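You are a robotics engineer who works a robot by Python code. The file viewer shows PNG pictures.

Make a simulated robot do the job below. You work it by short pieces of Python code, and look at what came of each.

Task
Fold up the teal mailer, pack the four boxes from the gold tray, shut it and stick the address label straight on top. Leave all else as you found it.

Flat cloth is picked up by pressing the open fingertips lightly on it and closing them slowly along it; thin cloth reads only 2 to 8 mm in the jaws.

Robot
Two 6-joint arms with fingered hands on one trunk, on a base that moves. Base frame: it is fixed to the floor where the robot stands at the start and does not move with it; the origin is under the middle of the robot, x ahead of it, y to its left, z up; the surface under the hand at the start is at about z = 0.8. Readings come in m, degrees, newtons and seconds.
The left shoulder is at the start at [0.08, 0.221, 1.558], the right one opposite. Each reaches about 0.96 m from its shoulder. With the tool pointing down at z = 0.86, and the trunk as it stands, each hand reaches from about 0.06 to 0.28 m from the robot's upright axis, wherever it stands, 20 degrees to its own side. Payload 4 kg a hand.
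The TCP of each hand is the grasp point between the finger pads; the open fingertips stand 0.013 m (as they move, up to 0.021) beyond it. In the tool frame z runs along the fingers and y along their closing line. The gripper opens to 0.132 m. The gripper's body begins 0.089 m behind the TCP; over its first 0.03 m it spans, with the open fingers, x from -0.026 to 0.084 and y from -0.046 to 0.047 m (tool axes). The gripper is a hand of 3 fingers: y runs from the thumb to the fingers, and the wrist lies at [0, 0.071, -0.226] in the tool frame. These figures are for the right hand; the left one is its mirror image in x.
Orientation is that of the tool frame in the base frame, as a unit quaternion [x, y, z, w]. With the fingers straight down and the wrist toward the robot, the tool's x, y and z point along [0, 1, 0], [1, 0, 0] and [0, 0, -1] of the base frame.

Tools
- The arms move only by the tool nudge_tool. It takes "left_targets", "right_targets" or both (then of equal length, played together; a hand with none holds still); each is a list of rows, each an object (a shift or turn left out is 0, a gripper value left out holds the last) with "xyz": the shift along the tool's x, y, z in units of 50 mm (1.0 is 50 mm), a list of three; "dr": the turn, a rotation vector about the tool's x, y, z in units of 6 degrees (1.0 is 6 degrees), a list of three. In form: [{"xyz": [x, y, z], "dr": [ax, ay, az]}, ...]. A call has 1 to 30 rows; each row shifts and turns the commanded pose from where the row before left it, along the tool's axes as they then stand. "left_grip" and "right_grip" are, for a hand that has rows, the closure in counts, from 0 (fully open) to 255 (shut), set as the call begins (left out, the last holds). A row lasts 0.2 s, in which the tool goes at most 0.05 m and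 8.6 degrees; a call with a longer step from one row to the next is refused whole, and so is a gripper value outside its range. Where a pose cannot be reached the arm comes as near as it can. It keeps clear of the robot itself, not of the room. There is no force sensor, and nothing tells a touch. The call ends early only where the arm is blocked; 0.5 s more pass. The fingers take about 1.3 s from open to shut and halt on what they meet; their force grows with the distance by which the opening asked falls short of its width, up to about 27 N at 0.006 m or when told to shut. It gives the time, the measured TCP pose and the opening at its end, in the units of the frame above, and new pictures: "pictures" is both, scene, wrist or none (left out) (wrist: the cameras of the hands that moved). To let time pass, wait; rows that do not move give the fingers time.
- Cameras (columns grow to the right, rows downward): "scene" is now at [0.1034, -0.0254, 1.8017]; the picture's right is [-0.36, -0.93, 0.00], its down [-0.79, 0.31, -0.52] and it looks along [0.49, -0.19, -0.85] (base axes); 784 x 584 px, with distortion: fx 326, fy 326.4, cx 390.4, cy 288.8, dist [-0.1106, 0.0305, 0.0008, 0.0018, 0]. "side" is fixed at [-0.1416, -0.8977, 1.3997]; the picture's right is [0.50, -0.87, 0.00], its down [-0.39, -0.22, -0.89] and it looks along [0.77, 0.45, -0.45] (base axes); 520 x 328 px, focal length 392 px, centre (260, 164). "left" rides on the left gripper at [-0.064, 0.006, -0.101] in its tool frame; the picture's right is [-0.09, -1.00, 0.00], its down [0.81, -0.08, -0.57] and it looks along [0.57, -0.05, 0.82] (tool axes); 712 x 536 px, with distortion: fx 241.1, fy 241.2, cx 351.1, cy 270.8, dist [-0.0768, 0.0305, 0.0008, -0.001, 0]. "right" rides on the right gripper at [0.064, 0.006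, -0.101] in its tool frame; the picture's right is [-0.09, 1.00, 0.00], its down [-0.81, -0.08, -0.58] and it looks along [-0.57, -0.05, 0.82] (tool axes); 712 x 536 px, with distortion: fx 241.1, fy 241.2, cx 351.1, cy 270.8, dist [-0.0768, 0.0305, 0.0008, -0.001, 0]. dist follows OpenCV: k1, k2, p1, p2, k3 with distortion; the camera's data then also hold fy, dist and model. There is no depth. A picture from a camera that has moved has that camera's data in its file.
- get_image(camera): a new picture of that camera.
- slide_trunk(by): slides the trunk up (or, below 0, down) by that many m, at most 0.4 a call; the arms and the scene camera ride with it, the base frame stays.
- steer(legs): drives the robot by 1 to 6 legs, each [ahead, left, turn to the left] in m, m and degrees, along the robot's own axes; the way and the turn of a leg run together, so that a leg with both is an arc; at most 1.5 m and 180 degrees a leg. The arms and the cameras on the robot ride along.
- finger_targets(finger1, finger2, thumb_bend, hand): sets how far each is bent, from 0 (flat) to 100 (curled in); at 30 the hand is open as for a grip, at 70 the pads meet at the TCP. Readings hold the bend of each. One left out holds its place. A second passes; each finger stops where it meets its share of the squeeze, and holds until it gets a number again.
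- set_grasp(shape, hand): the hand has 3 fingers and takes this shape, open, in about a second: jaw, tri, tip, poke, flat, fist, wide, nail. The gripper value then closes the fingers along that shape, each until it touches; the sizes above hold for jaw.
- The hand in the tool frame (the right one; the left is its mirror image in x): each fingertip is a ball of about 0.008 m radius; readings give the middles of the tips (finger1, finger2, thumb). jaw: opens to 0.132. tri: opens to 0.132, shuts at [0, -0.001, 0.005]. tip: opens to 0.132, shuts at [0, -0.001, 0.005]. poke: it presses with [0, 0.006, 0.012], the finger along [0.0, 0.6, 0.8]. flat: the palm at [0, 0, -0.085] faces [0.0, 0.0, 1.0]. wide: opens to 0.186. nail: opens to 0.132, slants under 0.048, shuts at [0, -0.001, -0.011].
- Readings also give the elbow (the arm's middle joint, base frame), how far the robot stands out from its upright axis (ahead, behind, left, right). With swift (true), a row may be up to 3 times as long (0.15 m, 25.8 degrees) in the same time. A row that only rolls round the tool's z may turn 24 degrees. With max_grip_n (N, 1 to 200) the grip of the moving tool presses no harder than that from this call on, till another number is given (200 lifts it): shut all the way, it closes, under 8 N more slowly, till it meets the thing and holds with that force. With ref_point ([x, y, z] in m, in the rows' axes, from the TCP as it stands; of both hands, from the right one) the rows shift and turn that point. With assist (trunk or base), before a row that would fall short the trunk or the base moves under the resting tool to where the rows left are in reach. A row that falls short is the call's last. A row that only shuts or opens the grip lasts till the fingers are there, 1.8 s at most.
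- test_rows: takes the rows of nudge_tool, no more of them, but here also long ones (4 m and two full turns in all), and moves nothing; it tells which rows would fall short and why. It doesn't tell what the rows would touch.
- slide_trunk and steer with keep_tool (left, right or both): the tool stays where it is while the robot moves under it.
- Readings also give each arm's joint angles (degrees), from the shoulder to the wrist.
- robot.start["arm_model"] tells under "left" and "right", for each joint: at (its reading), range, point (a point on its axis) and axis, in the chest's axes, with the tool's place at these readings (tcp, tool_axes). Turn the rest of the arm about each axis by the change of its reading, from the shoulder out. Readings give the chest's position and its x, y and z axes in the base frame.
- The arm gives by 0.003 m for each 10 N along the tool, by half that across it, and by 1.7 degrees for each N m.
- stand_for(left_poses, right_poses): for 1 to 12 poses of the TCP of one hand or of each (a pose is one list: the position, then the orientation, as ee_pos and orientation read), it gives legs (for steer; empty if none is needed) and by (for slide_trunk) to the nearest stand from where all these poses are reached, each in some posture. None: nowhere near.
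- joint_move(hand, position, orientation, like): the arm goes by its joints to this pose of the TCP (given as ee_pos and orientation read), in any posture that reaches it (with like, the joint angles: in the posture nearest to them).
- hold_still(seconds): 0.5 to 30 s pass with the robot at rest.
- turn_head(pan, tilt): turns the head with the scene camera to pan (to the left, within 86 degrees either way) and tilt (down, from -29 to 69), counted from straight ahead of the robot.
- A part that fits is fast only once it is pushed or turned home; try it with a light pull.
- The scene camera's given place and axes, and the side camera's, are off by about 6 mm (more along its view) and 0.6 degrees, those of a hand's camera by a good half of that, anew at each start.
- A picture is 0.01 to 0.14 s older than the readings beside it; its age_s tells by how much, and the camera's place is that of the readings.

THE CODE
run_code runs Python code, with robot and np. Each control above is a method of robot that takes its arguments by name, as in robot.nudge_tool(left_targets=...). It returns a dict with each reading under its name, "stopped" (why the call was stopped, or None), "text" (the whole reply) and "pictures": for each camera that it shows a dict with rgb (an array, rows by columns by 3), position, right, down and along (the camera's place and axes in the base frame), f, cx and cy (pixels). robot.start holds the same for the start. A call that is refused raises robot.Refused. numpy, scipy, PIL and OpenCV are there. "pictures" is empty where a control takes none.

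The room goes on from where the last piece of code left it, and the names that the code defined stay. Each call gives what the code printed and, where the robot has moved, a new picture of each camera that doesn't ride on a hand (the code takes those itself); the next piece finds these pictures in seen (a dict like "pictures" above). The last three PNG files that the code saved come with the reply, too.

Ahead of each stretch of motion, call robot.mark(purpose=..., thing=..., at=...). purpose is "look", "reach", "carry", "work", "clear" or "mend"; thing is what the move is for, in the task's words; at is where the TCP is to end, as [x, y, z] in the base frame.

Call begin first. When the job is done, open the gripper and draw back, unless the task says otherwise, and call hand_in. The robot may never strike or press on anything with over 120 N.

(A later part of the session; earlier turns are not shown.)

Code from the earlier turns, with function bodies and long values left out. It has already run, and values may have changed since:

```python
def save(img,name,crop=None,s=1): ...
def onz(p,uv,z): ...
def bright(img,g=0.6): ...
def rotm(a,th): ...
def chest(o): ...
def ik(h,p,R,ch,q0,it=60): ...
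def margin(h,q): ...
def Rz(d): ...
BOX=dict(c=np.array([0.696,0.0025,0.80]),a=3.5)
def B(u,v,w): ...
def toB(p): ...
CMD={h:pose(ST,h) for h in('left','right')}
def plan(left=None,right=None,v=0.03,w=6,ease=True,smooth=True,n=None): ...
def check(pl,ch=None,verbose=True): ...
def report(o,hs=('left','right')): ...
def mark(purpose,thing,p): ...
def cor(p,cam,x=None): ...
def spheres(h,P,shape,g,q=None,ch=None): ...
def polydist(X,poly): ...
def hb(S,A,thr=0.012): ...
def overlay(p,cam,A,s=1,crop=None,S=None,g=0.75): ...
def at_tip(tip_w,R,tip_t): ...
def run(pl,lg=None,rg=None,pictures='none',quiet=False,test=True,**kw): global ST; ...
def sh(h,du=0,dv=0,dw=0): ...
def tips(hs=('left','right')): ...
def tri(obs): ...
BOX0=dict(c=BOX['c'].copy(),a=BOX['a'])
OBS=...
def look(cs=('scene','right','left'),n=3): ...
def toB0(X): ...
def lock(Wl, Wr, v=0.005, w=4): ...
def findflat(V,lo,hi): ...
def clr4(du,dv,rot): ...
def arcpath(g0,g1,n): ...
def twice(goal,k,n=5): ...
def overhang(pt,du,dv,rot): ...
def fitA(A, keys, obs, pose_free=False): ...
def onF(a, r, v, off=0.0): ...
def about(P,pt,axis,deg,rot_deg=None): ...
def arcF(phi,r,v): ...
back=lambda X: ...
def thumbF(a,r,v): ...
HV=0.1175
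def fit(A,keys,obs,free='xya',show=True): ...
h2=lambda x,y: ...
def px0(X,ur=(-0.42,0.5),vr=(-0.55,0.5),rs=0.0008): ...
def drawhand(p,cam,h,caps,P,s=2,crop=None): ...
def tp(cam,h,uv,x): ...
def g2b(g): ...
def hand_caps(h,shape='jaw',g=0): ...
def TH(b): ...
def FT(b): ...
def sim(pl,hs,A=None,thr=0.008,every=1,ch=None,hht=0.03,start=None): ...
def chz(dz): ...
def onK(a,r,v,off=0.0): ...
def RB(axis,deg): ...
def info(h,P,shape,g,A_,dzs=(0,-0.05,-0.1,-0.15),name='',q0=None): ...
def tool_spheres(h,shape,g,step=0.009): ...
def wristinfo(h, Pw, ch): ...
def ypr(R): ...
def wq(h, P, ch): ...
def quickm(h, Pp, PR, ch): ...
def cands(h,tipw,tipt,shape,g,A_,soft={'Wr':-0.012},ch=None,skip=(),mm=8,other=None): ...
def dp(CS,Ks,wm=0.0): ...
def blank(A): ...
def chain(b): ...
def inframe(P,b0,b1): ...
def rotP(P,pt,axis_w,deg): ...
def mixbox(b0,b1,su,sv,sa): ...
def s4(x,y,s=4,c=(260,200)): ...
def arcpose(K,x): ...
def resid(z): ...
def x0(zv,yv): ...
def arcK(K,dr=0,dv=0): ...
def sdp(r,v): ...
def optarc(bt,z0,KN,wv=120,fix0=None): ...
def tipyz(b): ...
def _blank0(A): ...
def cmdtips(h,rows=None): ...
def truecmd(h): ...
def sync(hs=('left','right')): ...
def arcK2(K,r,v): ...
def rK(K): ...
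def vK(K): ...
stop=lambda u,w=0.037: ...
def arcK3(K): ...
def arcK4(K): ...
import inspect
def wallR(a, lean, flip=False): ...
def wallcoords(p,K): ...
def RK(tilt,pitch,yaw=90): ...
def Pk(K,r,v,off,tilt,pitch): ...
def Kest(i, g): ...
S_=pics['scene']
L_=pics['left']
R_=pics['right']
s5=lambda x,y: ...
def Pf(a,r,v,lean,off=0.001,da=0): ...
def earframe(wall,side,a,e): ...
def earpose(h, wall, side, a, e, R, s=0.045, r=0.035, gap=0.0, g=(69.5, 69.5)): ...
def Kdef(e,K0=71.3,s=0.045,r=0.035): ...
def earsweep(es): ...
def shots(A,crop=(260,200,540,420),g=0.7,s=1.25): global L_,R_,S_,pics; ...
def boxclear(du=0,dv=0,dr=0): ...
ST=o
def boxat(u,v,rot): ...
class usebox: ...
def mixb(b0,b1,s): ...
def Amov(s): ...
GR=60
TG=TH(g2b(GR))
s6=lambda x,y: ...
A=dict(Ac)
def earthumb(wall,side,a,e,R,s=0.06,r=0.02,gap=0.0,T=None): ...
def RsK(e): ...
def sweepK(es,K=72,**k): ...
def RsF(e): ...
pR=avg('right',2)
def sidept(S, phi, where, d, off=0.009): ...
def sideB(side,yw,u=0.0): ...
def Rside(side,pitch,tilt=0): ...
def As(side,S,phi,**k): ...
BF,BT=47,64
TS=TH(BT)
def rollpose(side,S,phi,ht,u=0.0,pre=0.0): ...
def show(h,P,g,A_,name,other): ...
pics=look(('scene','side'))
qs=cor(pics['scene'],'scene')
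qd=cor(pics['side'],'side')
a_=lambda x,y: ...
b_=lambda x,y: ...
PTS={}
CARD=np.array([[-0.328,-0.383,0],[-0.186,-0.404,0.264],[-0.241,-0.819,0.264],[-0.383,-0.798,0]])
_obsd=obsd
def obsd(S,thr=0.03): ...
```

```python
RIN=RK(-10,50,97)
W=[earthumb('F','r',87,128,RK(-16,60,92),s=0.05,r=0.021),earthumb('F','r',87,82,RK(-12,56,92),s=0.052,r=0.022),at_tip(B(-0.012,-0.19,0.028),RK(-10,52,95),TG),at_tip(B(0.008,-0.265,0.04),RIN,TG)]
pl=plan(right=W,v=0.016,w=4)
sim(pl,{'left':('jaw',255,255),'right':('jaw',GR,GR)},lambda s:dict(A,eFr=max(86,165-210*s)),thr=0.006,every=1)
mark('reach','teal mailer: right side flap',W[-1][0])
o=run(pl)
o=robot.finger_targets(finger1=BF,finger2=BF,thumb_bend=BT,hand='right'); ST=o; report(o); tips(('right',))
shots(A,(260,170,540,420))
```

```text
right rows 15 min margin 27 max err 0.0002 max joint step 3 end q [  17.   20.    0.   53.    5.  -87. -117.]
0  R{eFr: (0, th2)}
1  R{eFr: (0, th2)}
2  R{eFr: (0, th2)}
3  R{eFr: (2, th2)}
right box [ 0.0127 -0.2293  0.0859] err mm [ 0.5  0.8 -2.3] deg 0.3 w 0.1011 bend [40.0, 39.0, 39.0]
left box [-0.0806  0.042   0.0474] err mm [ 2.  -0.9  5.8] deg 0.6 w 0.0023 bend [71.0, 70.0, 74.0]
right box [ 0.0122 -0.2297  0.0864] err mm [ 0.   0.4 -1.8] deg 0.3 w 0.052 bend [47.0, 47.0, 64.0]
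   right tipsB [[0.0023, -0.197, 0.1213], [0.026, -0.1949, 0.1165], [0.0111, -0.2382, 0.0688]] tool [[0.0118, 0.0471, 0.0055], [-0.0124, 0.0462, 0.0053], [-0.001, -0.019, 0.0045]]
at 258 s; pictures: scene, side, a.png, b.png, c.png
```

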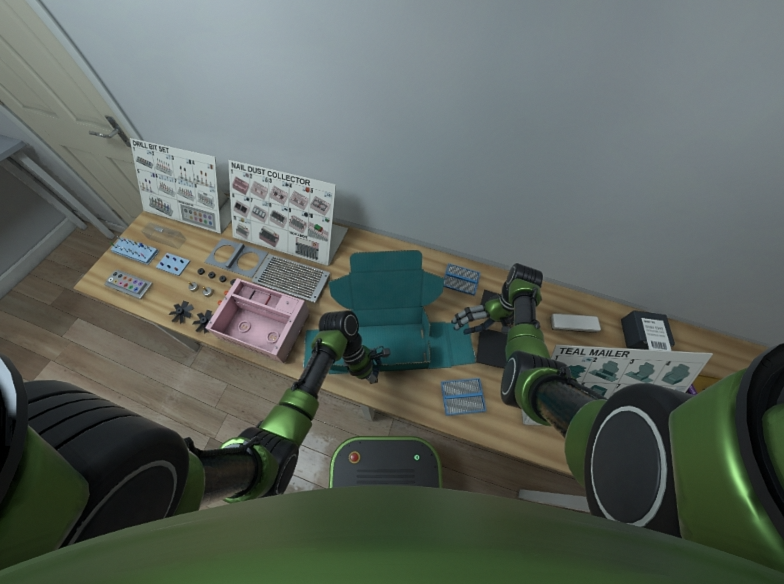

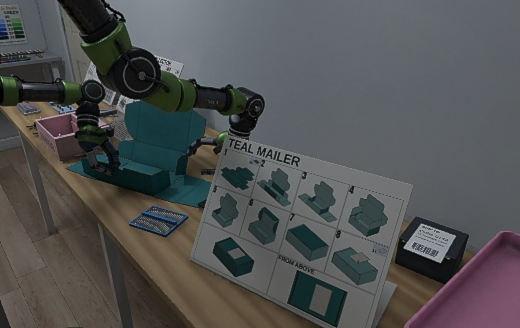

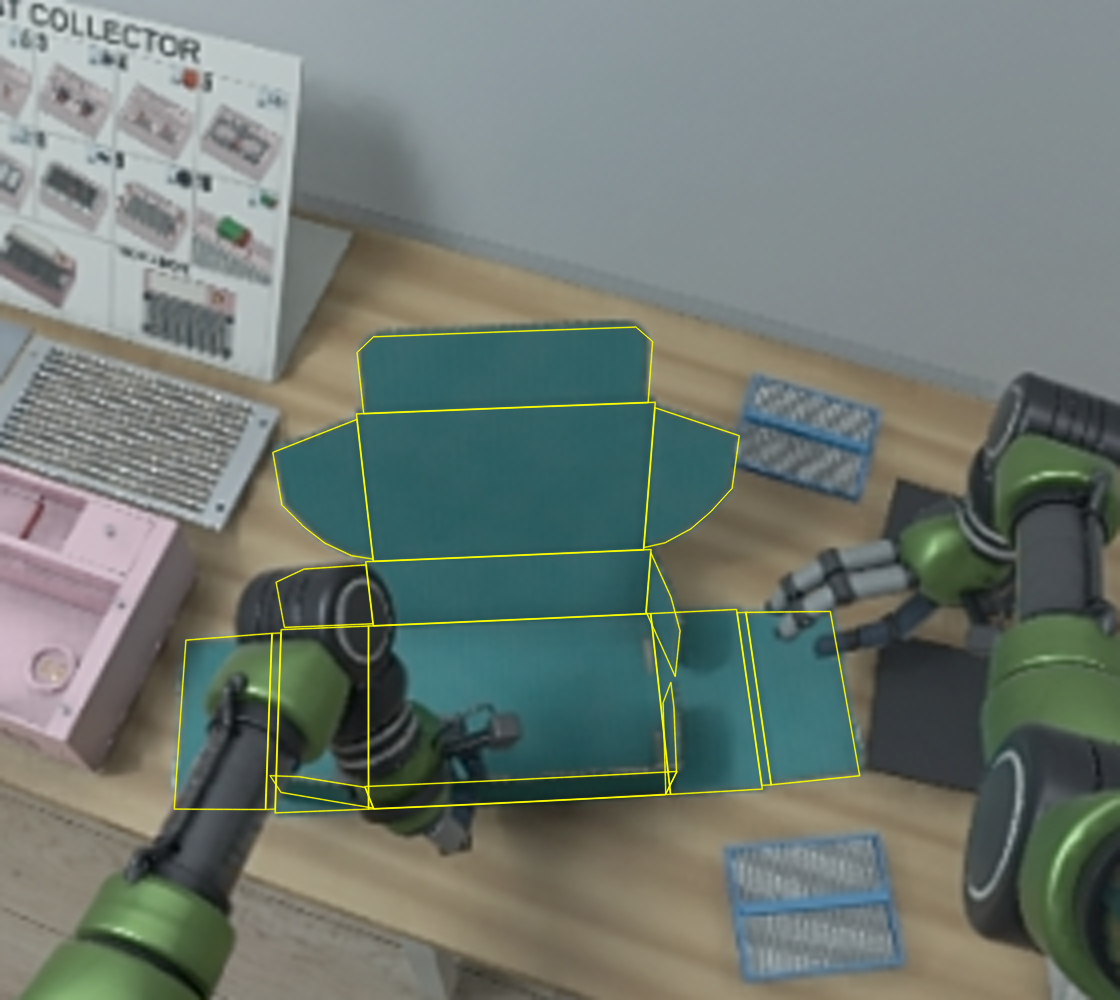

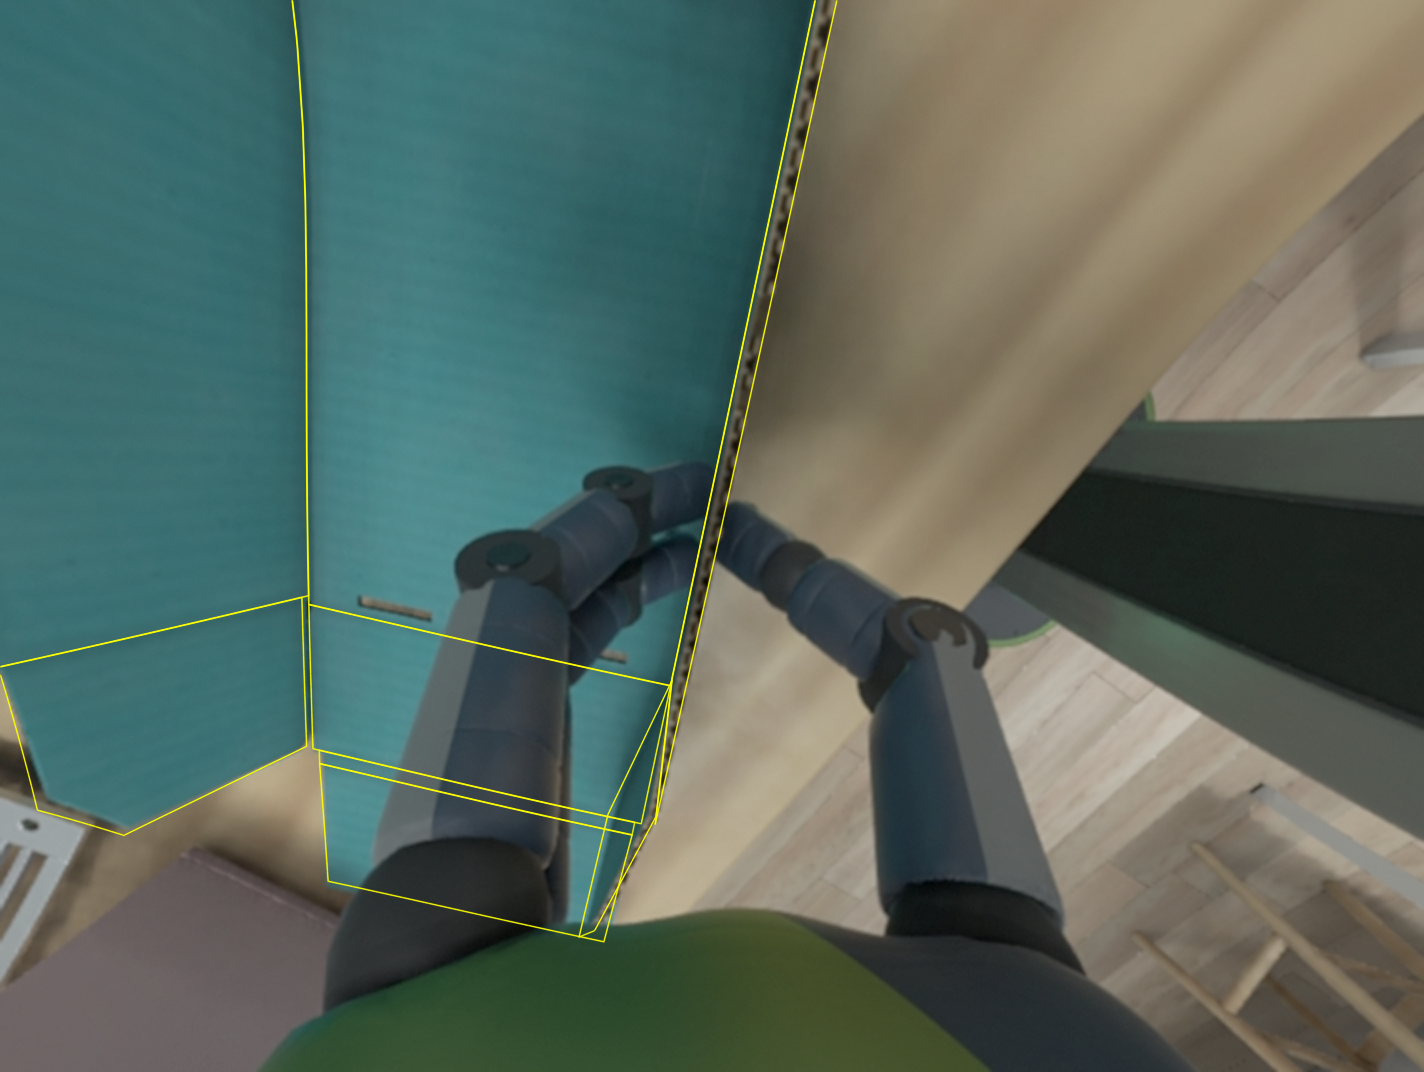

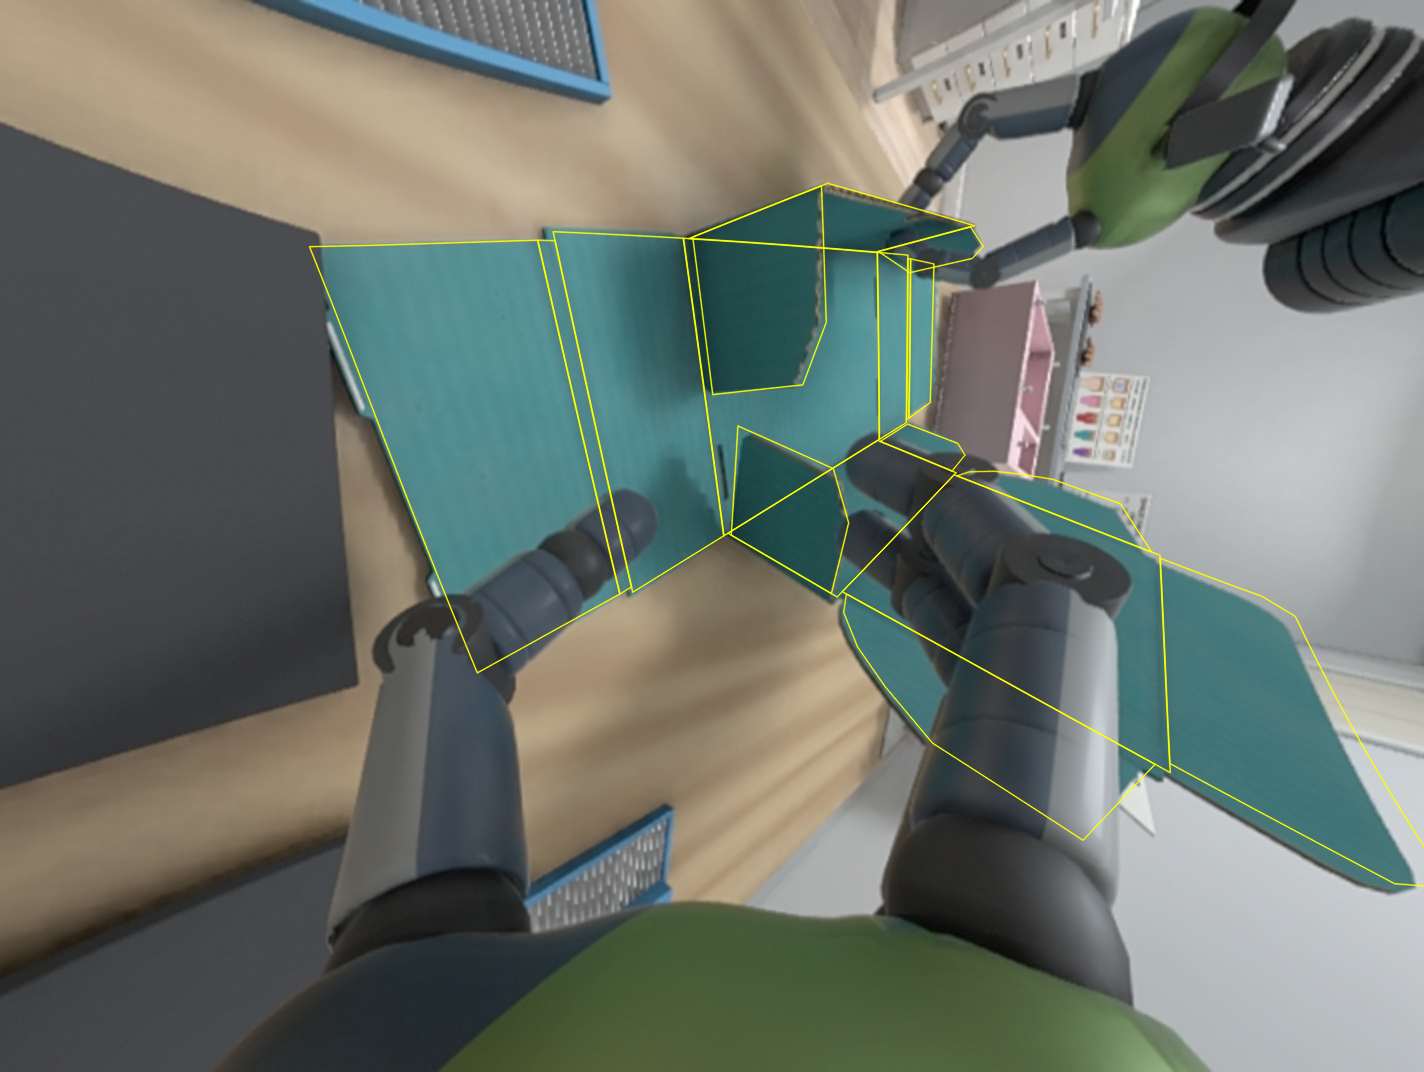

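```python
save(np.hstack([overlay(R_,'right',None,7,(120,90,230,230),g=0.5),overlay(R_,'right',A,7,(120,90,230,230),g=0.5)]),'a.png')
q=cor(R_,'right')
for z in(0.8035,0.806,0.808): print(z,toB(onz(q,[h2(319,235),h2(357,684),h2(0,122)],z)).round(4).tolist(),toB0(onz(q,[h2(319,235),h2(357,684)],z)).round(4).tolist())
print(toB(q['position']))
```

```text
0.8035 [[-0.0738, -0.2656, -0.0002], [0.0518, -0.3036, -0.0002], [-0.0865, -0.3063, -0.0002]] [[-0.1429, -0.2691, -0.0002], [-0.0177, -0.3084, -0.0002]]
0.806 [[-0.0732, -0.2663, 0.0023], [0.0506, -0.3038, 0.0023], [-0.0857, -0.3064, 0.0023]] [[-0.1423, -0.2698, 0.0023], [-0.0189, -0.3085, 0.0023]]
0.808 [[-0.0727, -0.2669, 0.0043], [0.0496, -0.3039, 0.0043], [-0.0851, -0.3065, 0.0043]] [[-0.1418, -0.2704, 0.0043], [-0.0199, -0.3087, 0.0043]]
[-0.0332647  -0.31406744  0.17066097]
at 258 s; pictures: a.png
```

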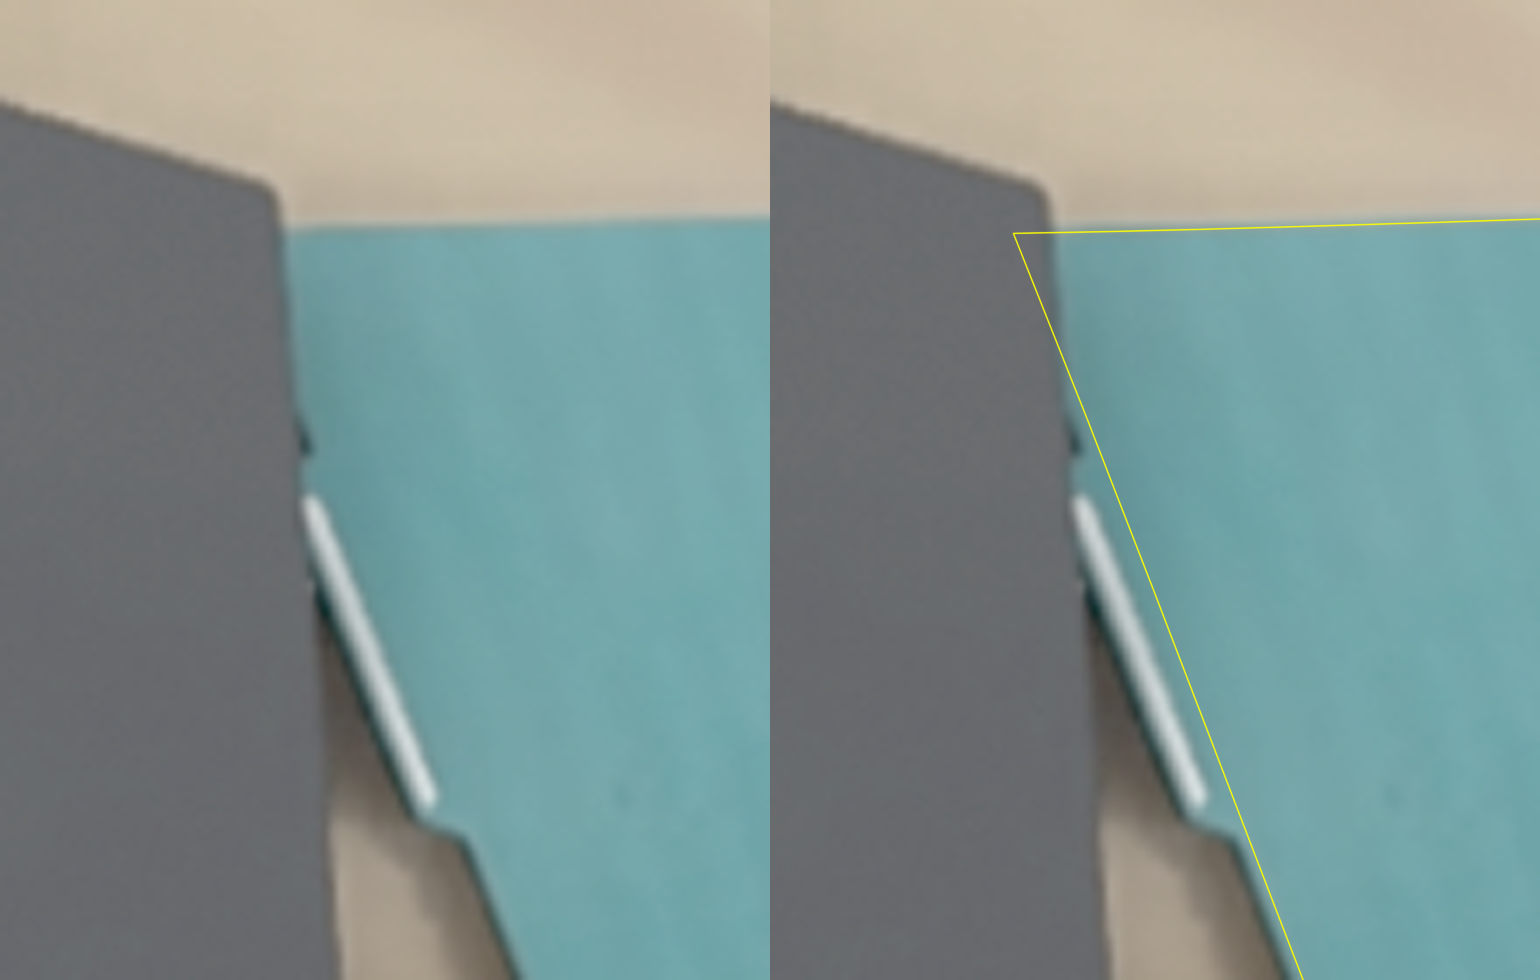

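```python
qs=cor(S_,'scene'); save(overlay(S_,'scene',None,16,(465,310,525,375)),'a.png')
for us,ur in(((867,769),(319,235)),((881,633),(357,684))):
    X,e=tri([(qs,s6(*us)),(q,h2(*ur))]); print(toB(X).round(4),e)
X,e=tri([(cor(pR,'right'),(20/1.25,552/1.25)),(q,h2(319,235))]); print(toB(X).round(4),e)
save(overlay(pR,'right',None,6,(0,380,140,536),g=0.5),'b.png')
```

```text
[-0.0705 -0.2708  0.0161] [np.float64(0.3), np.float64(2.3)]
[ 0.0436 -0.3044  0.0145] [np.float64(0.2), np.float64(1.3)]
[-0.0708 -0.2699  0.0135] [np.float64(3.0), np.float64(1.3)]
at 258 s; pictures: a.png, b.png
```

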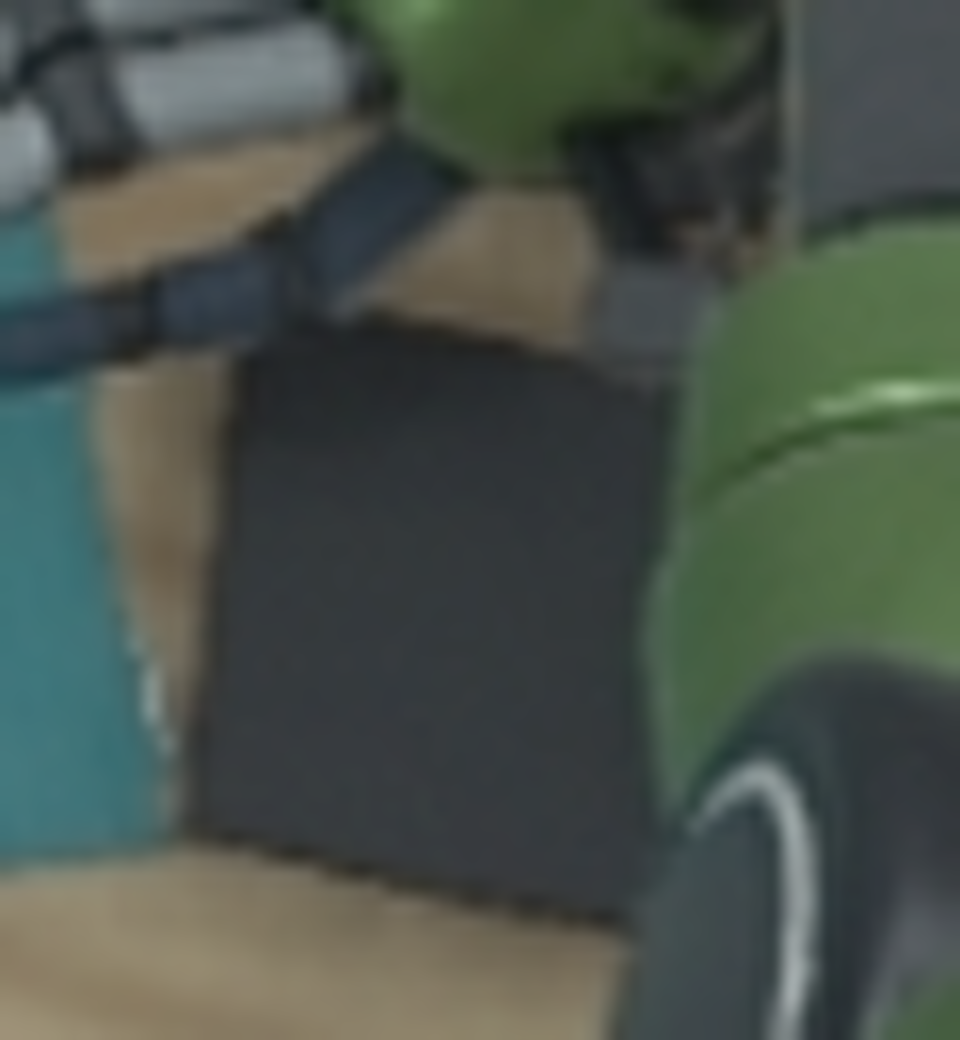

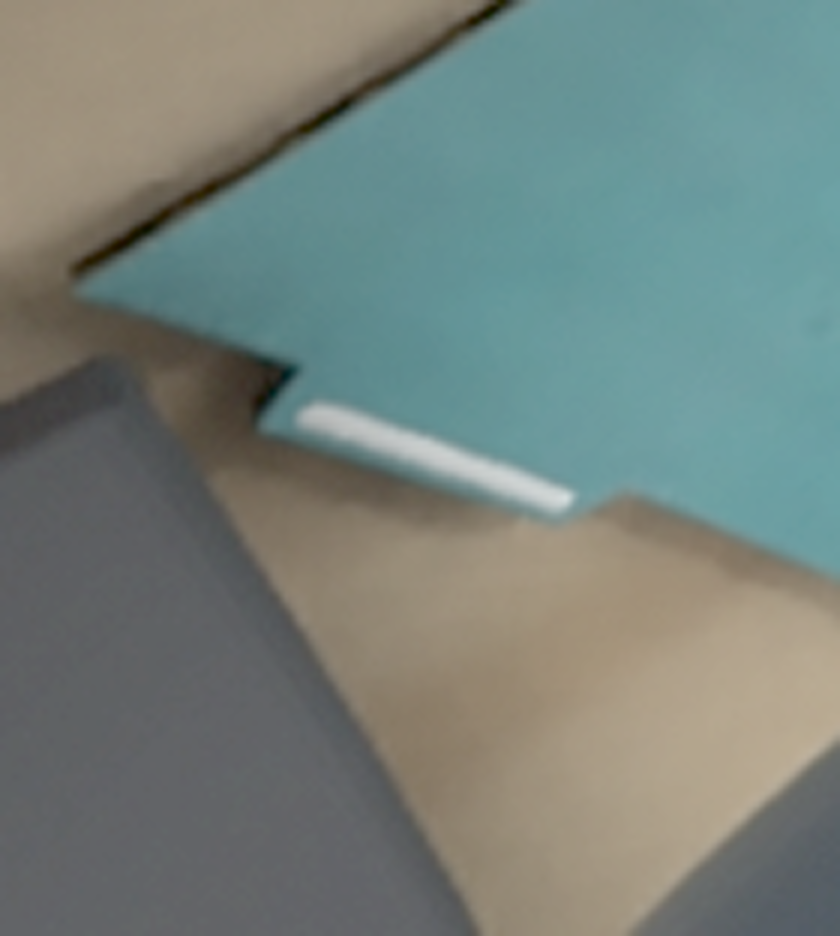

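```python
OBS['pad1']=([(-0.019,-0.309),(-0.055,-0.42),(-0.175,-0.382),(-0.141,-0.272)],0.011); OBS['pad2']=(OBS['pad2'][0],0.011)
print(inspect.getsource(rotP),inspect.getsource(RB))
HOLD=CMD['left']; UN=sh('left',dw=0.0065)
def rolled(P,deg,pv=HV):
    R=Rz(BOX['a'])@rotm((1,0,0),np.radians(deg))@Rz(-BOX['a']); c=B(0,pv,-0.002); return (c+R@(P[0]-c),R@P[1])
Wl=[UN,rolled(UN,-4),rolled(UN,-9.5)]
Wr=[at_tip(B(0.012,-0.275,0.062),RIN,TS),at_tip(B(0.012,-0.293,0.045),RIN,TS),at_tip(B(0.012,-0.293,0.03),RIN,TS)]
pl=plan(left=Wl,right=Wr,v=0.008,w=1.3)
print([toB(p[0]).round(3).tolist() for p in pl['left']][::3])
sim(pl,{'left':('jaw',255,255),'right':('jaw',0,(BF,BT))},lambda s:dict(A,roll=-7*s*s),thr=0.008,every=1)
```

```text
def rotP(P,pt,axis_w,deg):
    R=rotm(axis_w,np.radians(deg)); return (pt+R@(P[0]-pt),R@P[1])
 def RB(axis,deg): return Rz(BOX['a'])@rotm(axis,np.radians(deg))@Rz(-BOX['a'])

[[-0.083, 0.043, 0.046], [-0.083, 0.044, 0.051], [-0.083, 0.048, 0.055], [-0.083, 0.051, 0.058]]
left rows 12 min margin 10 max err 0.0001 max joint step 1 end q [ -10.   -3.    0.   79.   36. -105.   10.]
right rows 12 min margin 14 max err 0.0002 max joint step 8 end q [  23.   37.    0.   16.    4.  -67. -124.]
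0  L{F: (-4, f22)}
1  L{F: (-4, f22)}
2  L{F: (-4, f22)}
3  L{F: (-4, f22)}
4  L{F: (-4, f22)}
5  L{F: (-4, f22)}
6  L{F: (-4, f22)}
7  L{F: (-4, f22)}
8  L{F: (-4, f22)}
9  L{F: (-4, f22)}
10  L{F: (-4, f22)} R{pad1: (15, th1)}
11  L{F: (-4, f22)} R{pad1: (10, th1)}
at 258 s; pictures: none, as the robot has not moved
```

```python
RIN=RK(-7,49,96)
Wr=[at_tip(B(0.012,-0.275,0.062),RK(-9,50,97),TS),at_tip(B(0.012,-0.293,0.046),RIN,TS),at_tip(B(0.012,-0.293,0.031),RIN,TS)]
pl=plan(left=Wl,right=Wr,v=0.008,w=1.3); print(obsd(spheres('right',Wr[-1],'jaw',(BF,BT),check(pl)['right'][-1]),0.1))
mark('work','teal mailer: tilt it to lift the right flap',Wr[-1][0])
o=run(pl)
shots(dict(A,roll=-7),(260,170,540,420)); tips()
```

```text
left rows 11 min margin 10 max err 0.0001 max joint step 1 end q [ -10.   -3.    0.   79.   36. -105.   10.]
right rows 11 min margin 28 max err 0.0002 max joint step 3 end q [  23.   28.    0.   35.    5.  -73. -123.]
{'pad1': (12, 'th1'), 'CARD': (47, 'fore')}
left box [-0.0819  0.051   0.0595] err mm [ 0.7 -1.2 -0.2] deg 0.8 w 0.001 bend [71.0, 70.0, 73.0]
right box [ 0.0141 -0.2846  0.0477] err mm [ 1.  -0.9 -0.2] deg 0.5 w 0.0516 bend [47.0, 47.0, 64.0]
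   left tipsB [[-0.0738, 0.0389, 0.0617], [-0.0734, 0.0607, 0.0502], [-0.0875, 0.0494, 0.0581]] tool [[-0.0123, 0.0066, 0.0045], [0.0122, 0.0092, 0.0044], [-0.0002, -0.0058, 0.0013]]
   right tipsB [[0.0031, -0.251, 0.0814], [0.027, -0.2494, 0.0778], [0.0138, -0.2934, 0.0302]] tool [[0.0118, 0.0471, 0.0055], [-0.0124, 0.0462, 0.0053], [-0.001, -0.019, 0.0045]]
at 261 s; pictures: scene, side, a.png, b.png, c.png
```

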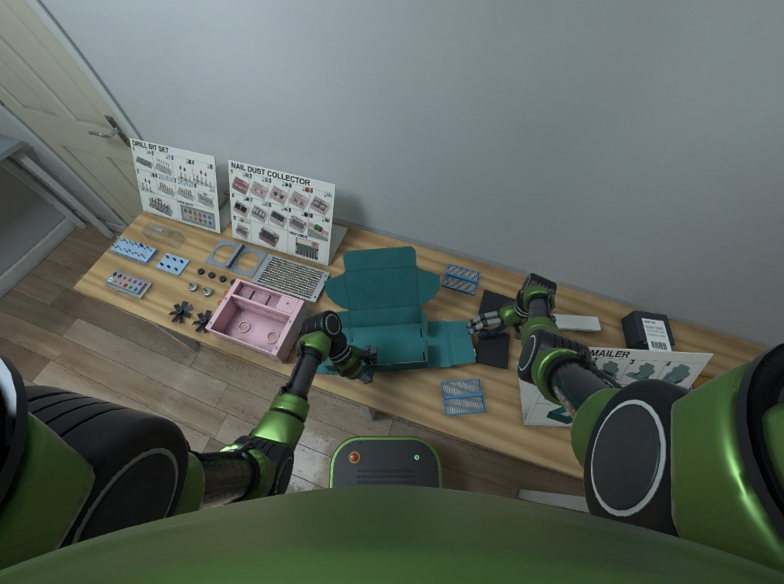

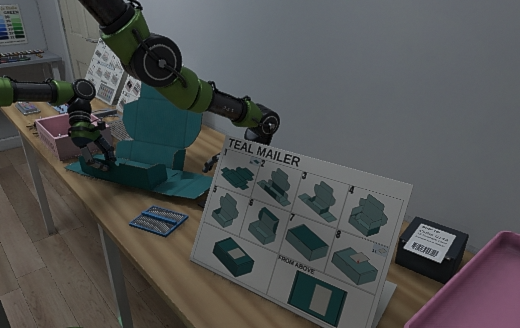

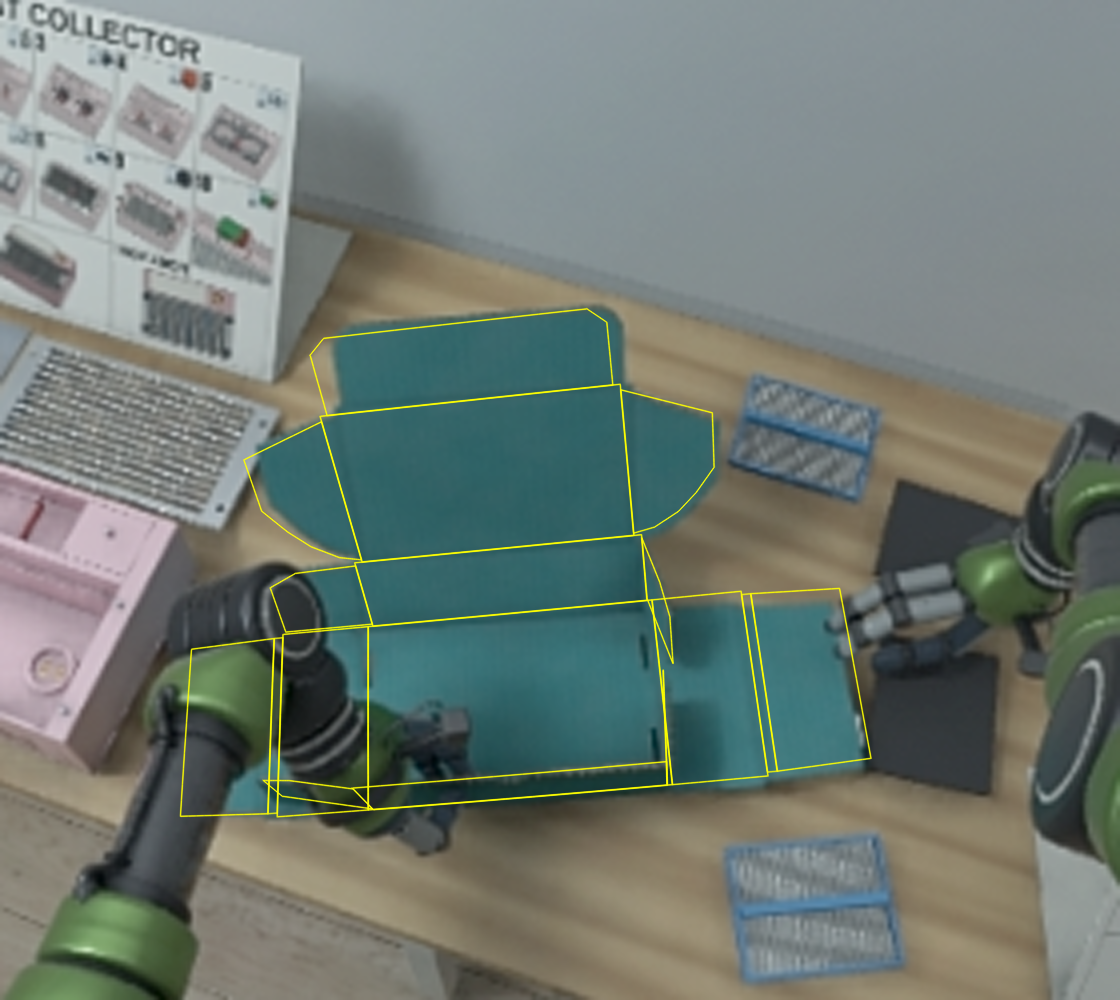

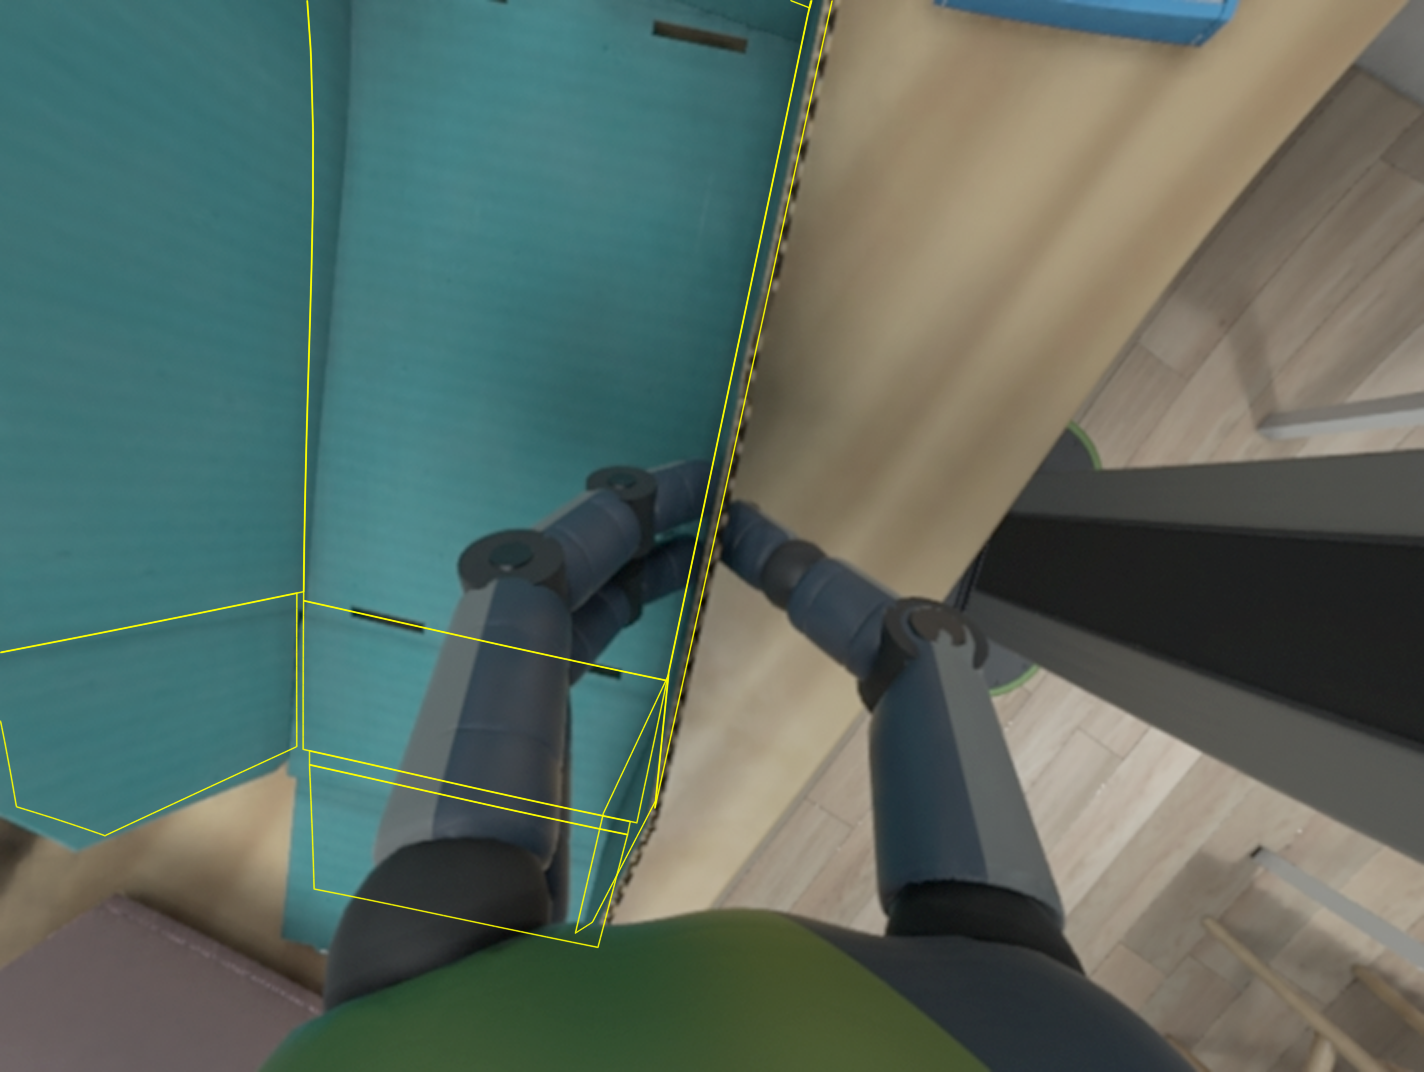

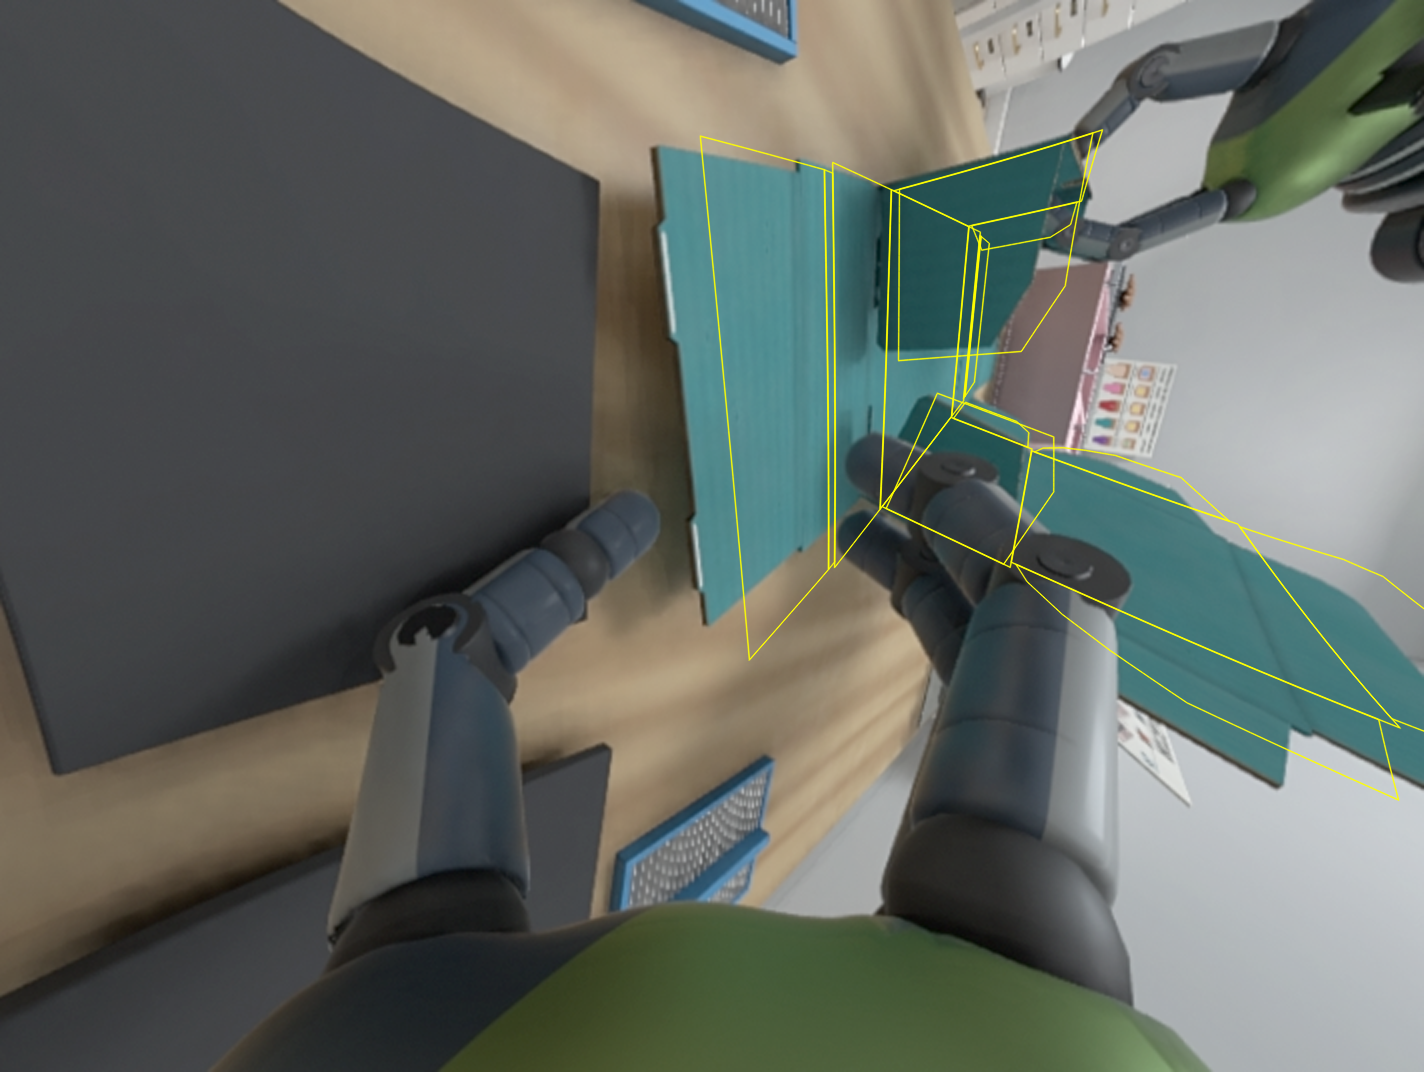

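```python
qs=cor(S_,'scene'); q=cor(R_,'right')
obs=[('right',R_,('Ir',1),h2(658,148)),('right',R_,('Ir',2),h2(710,622)),('right',R_,('Sr',1),h2(799,159)),('right',R_,('Sr',2),h2(802,549)),('right',R_,('Wr',5),h2(1284,782)),
 ('left',L_,('Il',2),h2(284,937)),('left',L_,('eKl',2),h2(76,849)),('left',L_,('Sl',2),h2(288,775)),('left',L_,('base',1,2),h2(351,20)),('left',L_,('base',1,2),h2(312,500)),('left',L_,('F',1,2),h2(836,0)),
 ('scene',S_,('Ir',2),s6(836,603)),('scene',S_,('Ir',1),s6(866,771)),('scene',S_,('T',2,3),s6(480,314)),('scene',S_,('Wl',5),s6(256,452))]
Bk=dict(BOX); Ar=fit(dict(A,roll=-4,tip=0,dw=0.003,Sr=0,Sl=0),['roll','tip','Sr','Sl','F','K'],obs,'xyza'); print(blank(Ar)['Ir'].round(4)+[0,0,BOX['c'][2]-Bk['c'][2]], toB(Bk['c']).round(4),BOX['a']-Bk['a'])
save(overlay(R_,'right',Ar,2),'a.png'); Br=dict(BOX); BOX.update(Bk)
```

```text
{'roll': -3.0, 'tip': -1.2, 'Sr': 2.1, 'Sl': 2.1, 'F': 87.0, 'K': 69.1} box [-0.0684  0.0025  0.0004] -0.94 res [-0.6 -1.5 -0.5  1.1  0.6  3.   1.  -0.6 -0.2  1.2 -1.4 -1.   0.9  3.6
  0.1 -0.8  0.8  0.6 -0.  -1.7  0.  -1.8 -0.2  1.9 -0.9 -0.3]
[[-0.0739     -0.1969      0.02279192]
 [-0.0709     -0.2681      0.02899192]
 [ 0.0711     -0.2682      0.02619192]
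 [ 0.074      -0.197       0.01979192]] [ 0.0023 -0.0068 -0.0004] -0.3226238780547499
at 261 s; pictures: a.png
```

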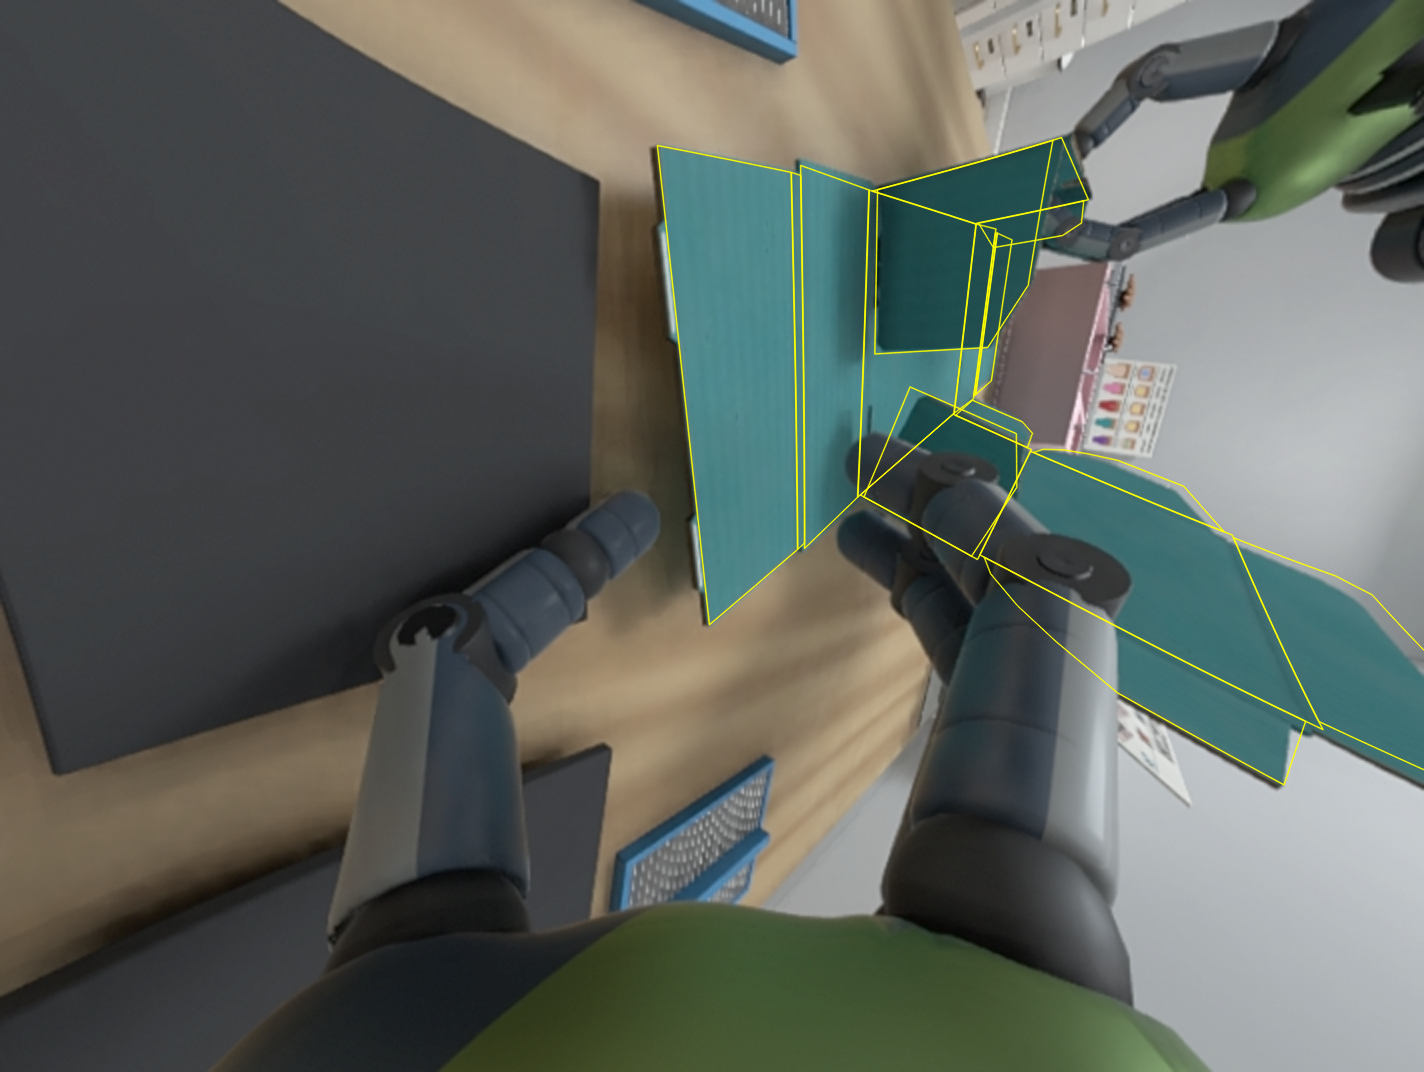

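```python
P=CMD['left']; Wl=[(P[0]+[0,0,0.004],RB((1,0,0),-3.5)@P[1])]*3
Wr=[at_tip(B(0.011,-0.279,0.018),RK(-6,46,95),TS),at_tip(B(0.009,-0.262,0.0155),RK(-5,46,94),TS),at_tip(B(0.005,-0.228,0.0145),RK(-3,50,92),TS)]
pl=lock(Wl,Wr,v=0.007,w=1.5)
with usebox(Br): sim(pl,{'left':('jaw',255,255),'right':('jaw',0,(BF,BT))},dict(Ar,roll=-4.5),thr=0.01,every=1)
mark('reach','teal mailer: under the right flap',Wr[-1][0])
o=run(pl)
with usebox(Br): shots(dict(Ar,roll=-4.5),(260,170,540,420))
tips()
```

```text
left rows 11 min margin 10 max err 0.0001 max joint step 2 end q [  -8.   -3.    0.   79.   38. -105.    7.]
right rows 11 min margin 36 max err 0.0001 max joint step 2 end q [  18.   16.    0.   50.    8.  -73. -115.]
0  L{F: (-3, f22)} R{pad1: (8, th1)}
1  L{F: (-3, f22)} R{pad1: (4, th1)}
2  L{F: (-3, f22)} R{pad1: (0, th1)}
3  L{F: (-3, f22)} R{pad1: (-1, th1)}
4  L{F: (-3, f22)} R{pad1: (-1, th1)}
5  L{F: (-3, f22)} R{pad1: (-1, th1)}
6  L{F: (-3, f22)} R{pad1: (1, th1)}
7  L{F: (-3, f22)} R{pad1: (3, th1)}
8  L{F: (-3, f22)} R{pad1: (4, th1)}
9  L{F: (-3, f22)} R{Ir: (10, th1), pad1: (5, th0)}
10  L{F: (-3, f22)} R{Ir: (8, th1), pad1: (4, th0)}
left box [-0.0818  0.0523  0.0622] err mm [ 0.8  0.1 -1.5] deg 0.9 w 0.001 bend [71.0, 70.0, 73.0]
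right box [ 0.0049 -0.2199  0.0298] err mm [-0.7 -1.  -1.8] deg 0.2 w 0.0526 bend [47.0, 47.0, 64.0]
   left tipsB [[-0.0737, 0.0404, 0.0651], [-0.0747, 0.061, 0.0521], [-0.0874, 0.0506, 0.0609]] tool [[-0.0123, 0.0066, 0.0045], [0.0121, 0.0078, 0.0047], [-0.0002, -0.0058, 0.0013]]
   right tipsB [[-0.0064, -0.1859, 0.063], [0.0177, -0.1857, 0.0611], [0.0041, -0.2288, 0.011]] tool [[0.0118, 0.0471, 0.0055], [-0.0124, 0.0462, 0.0053], [0.0001, -0.0201, 0.0053]]
at 264 s; pictures: scene, side, a.png, b.png, c.png
```

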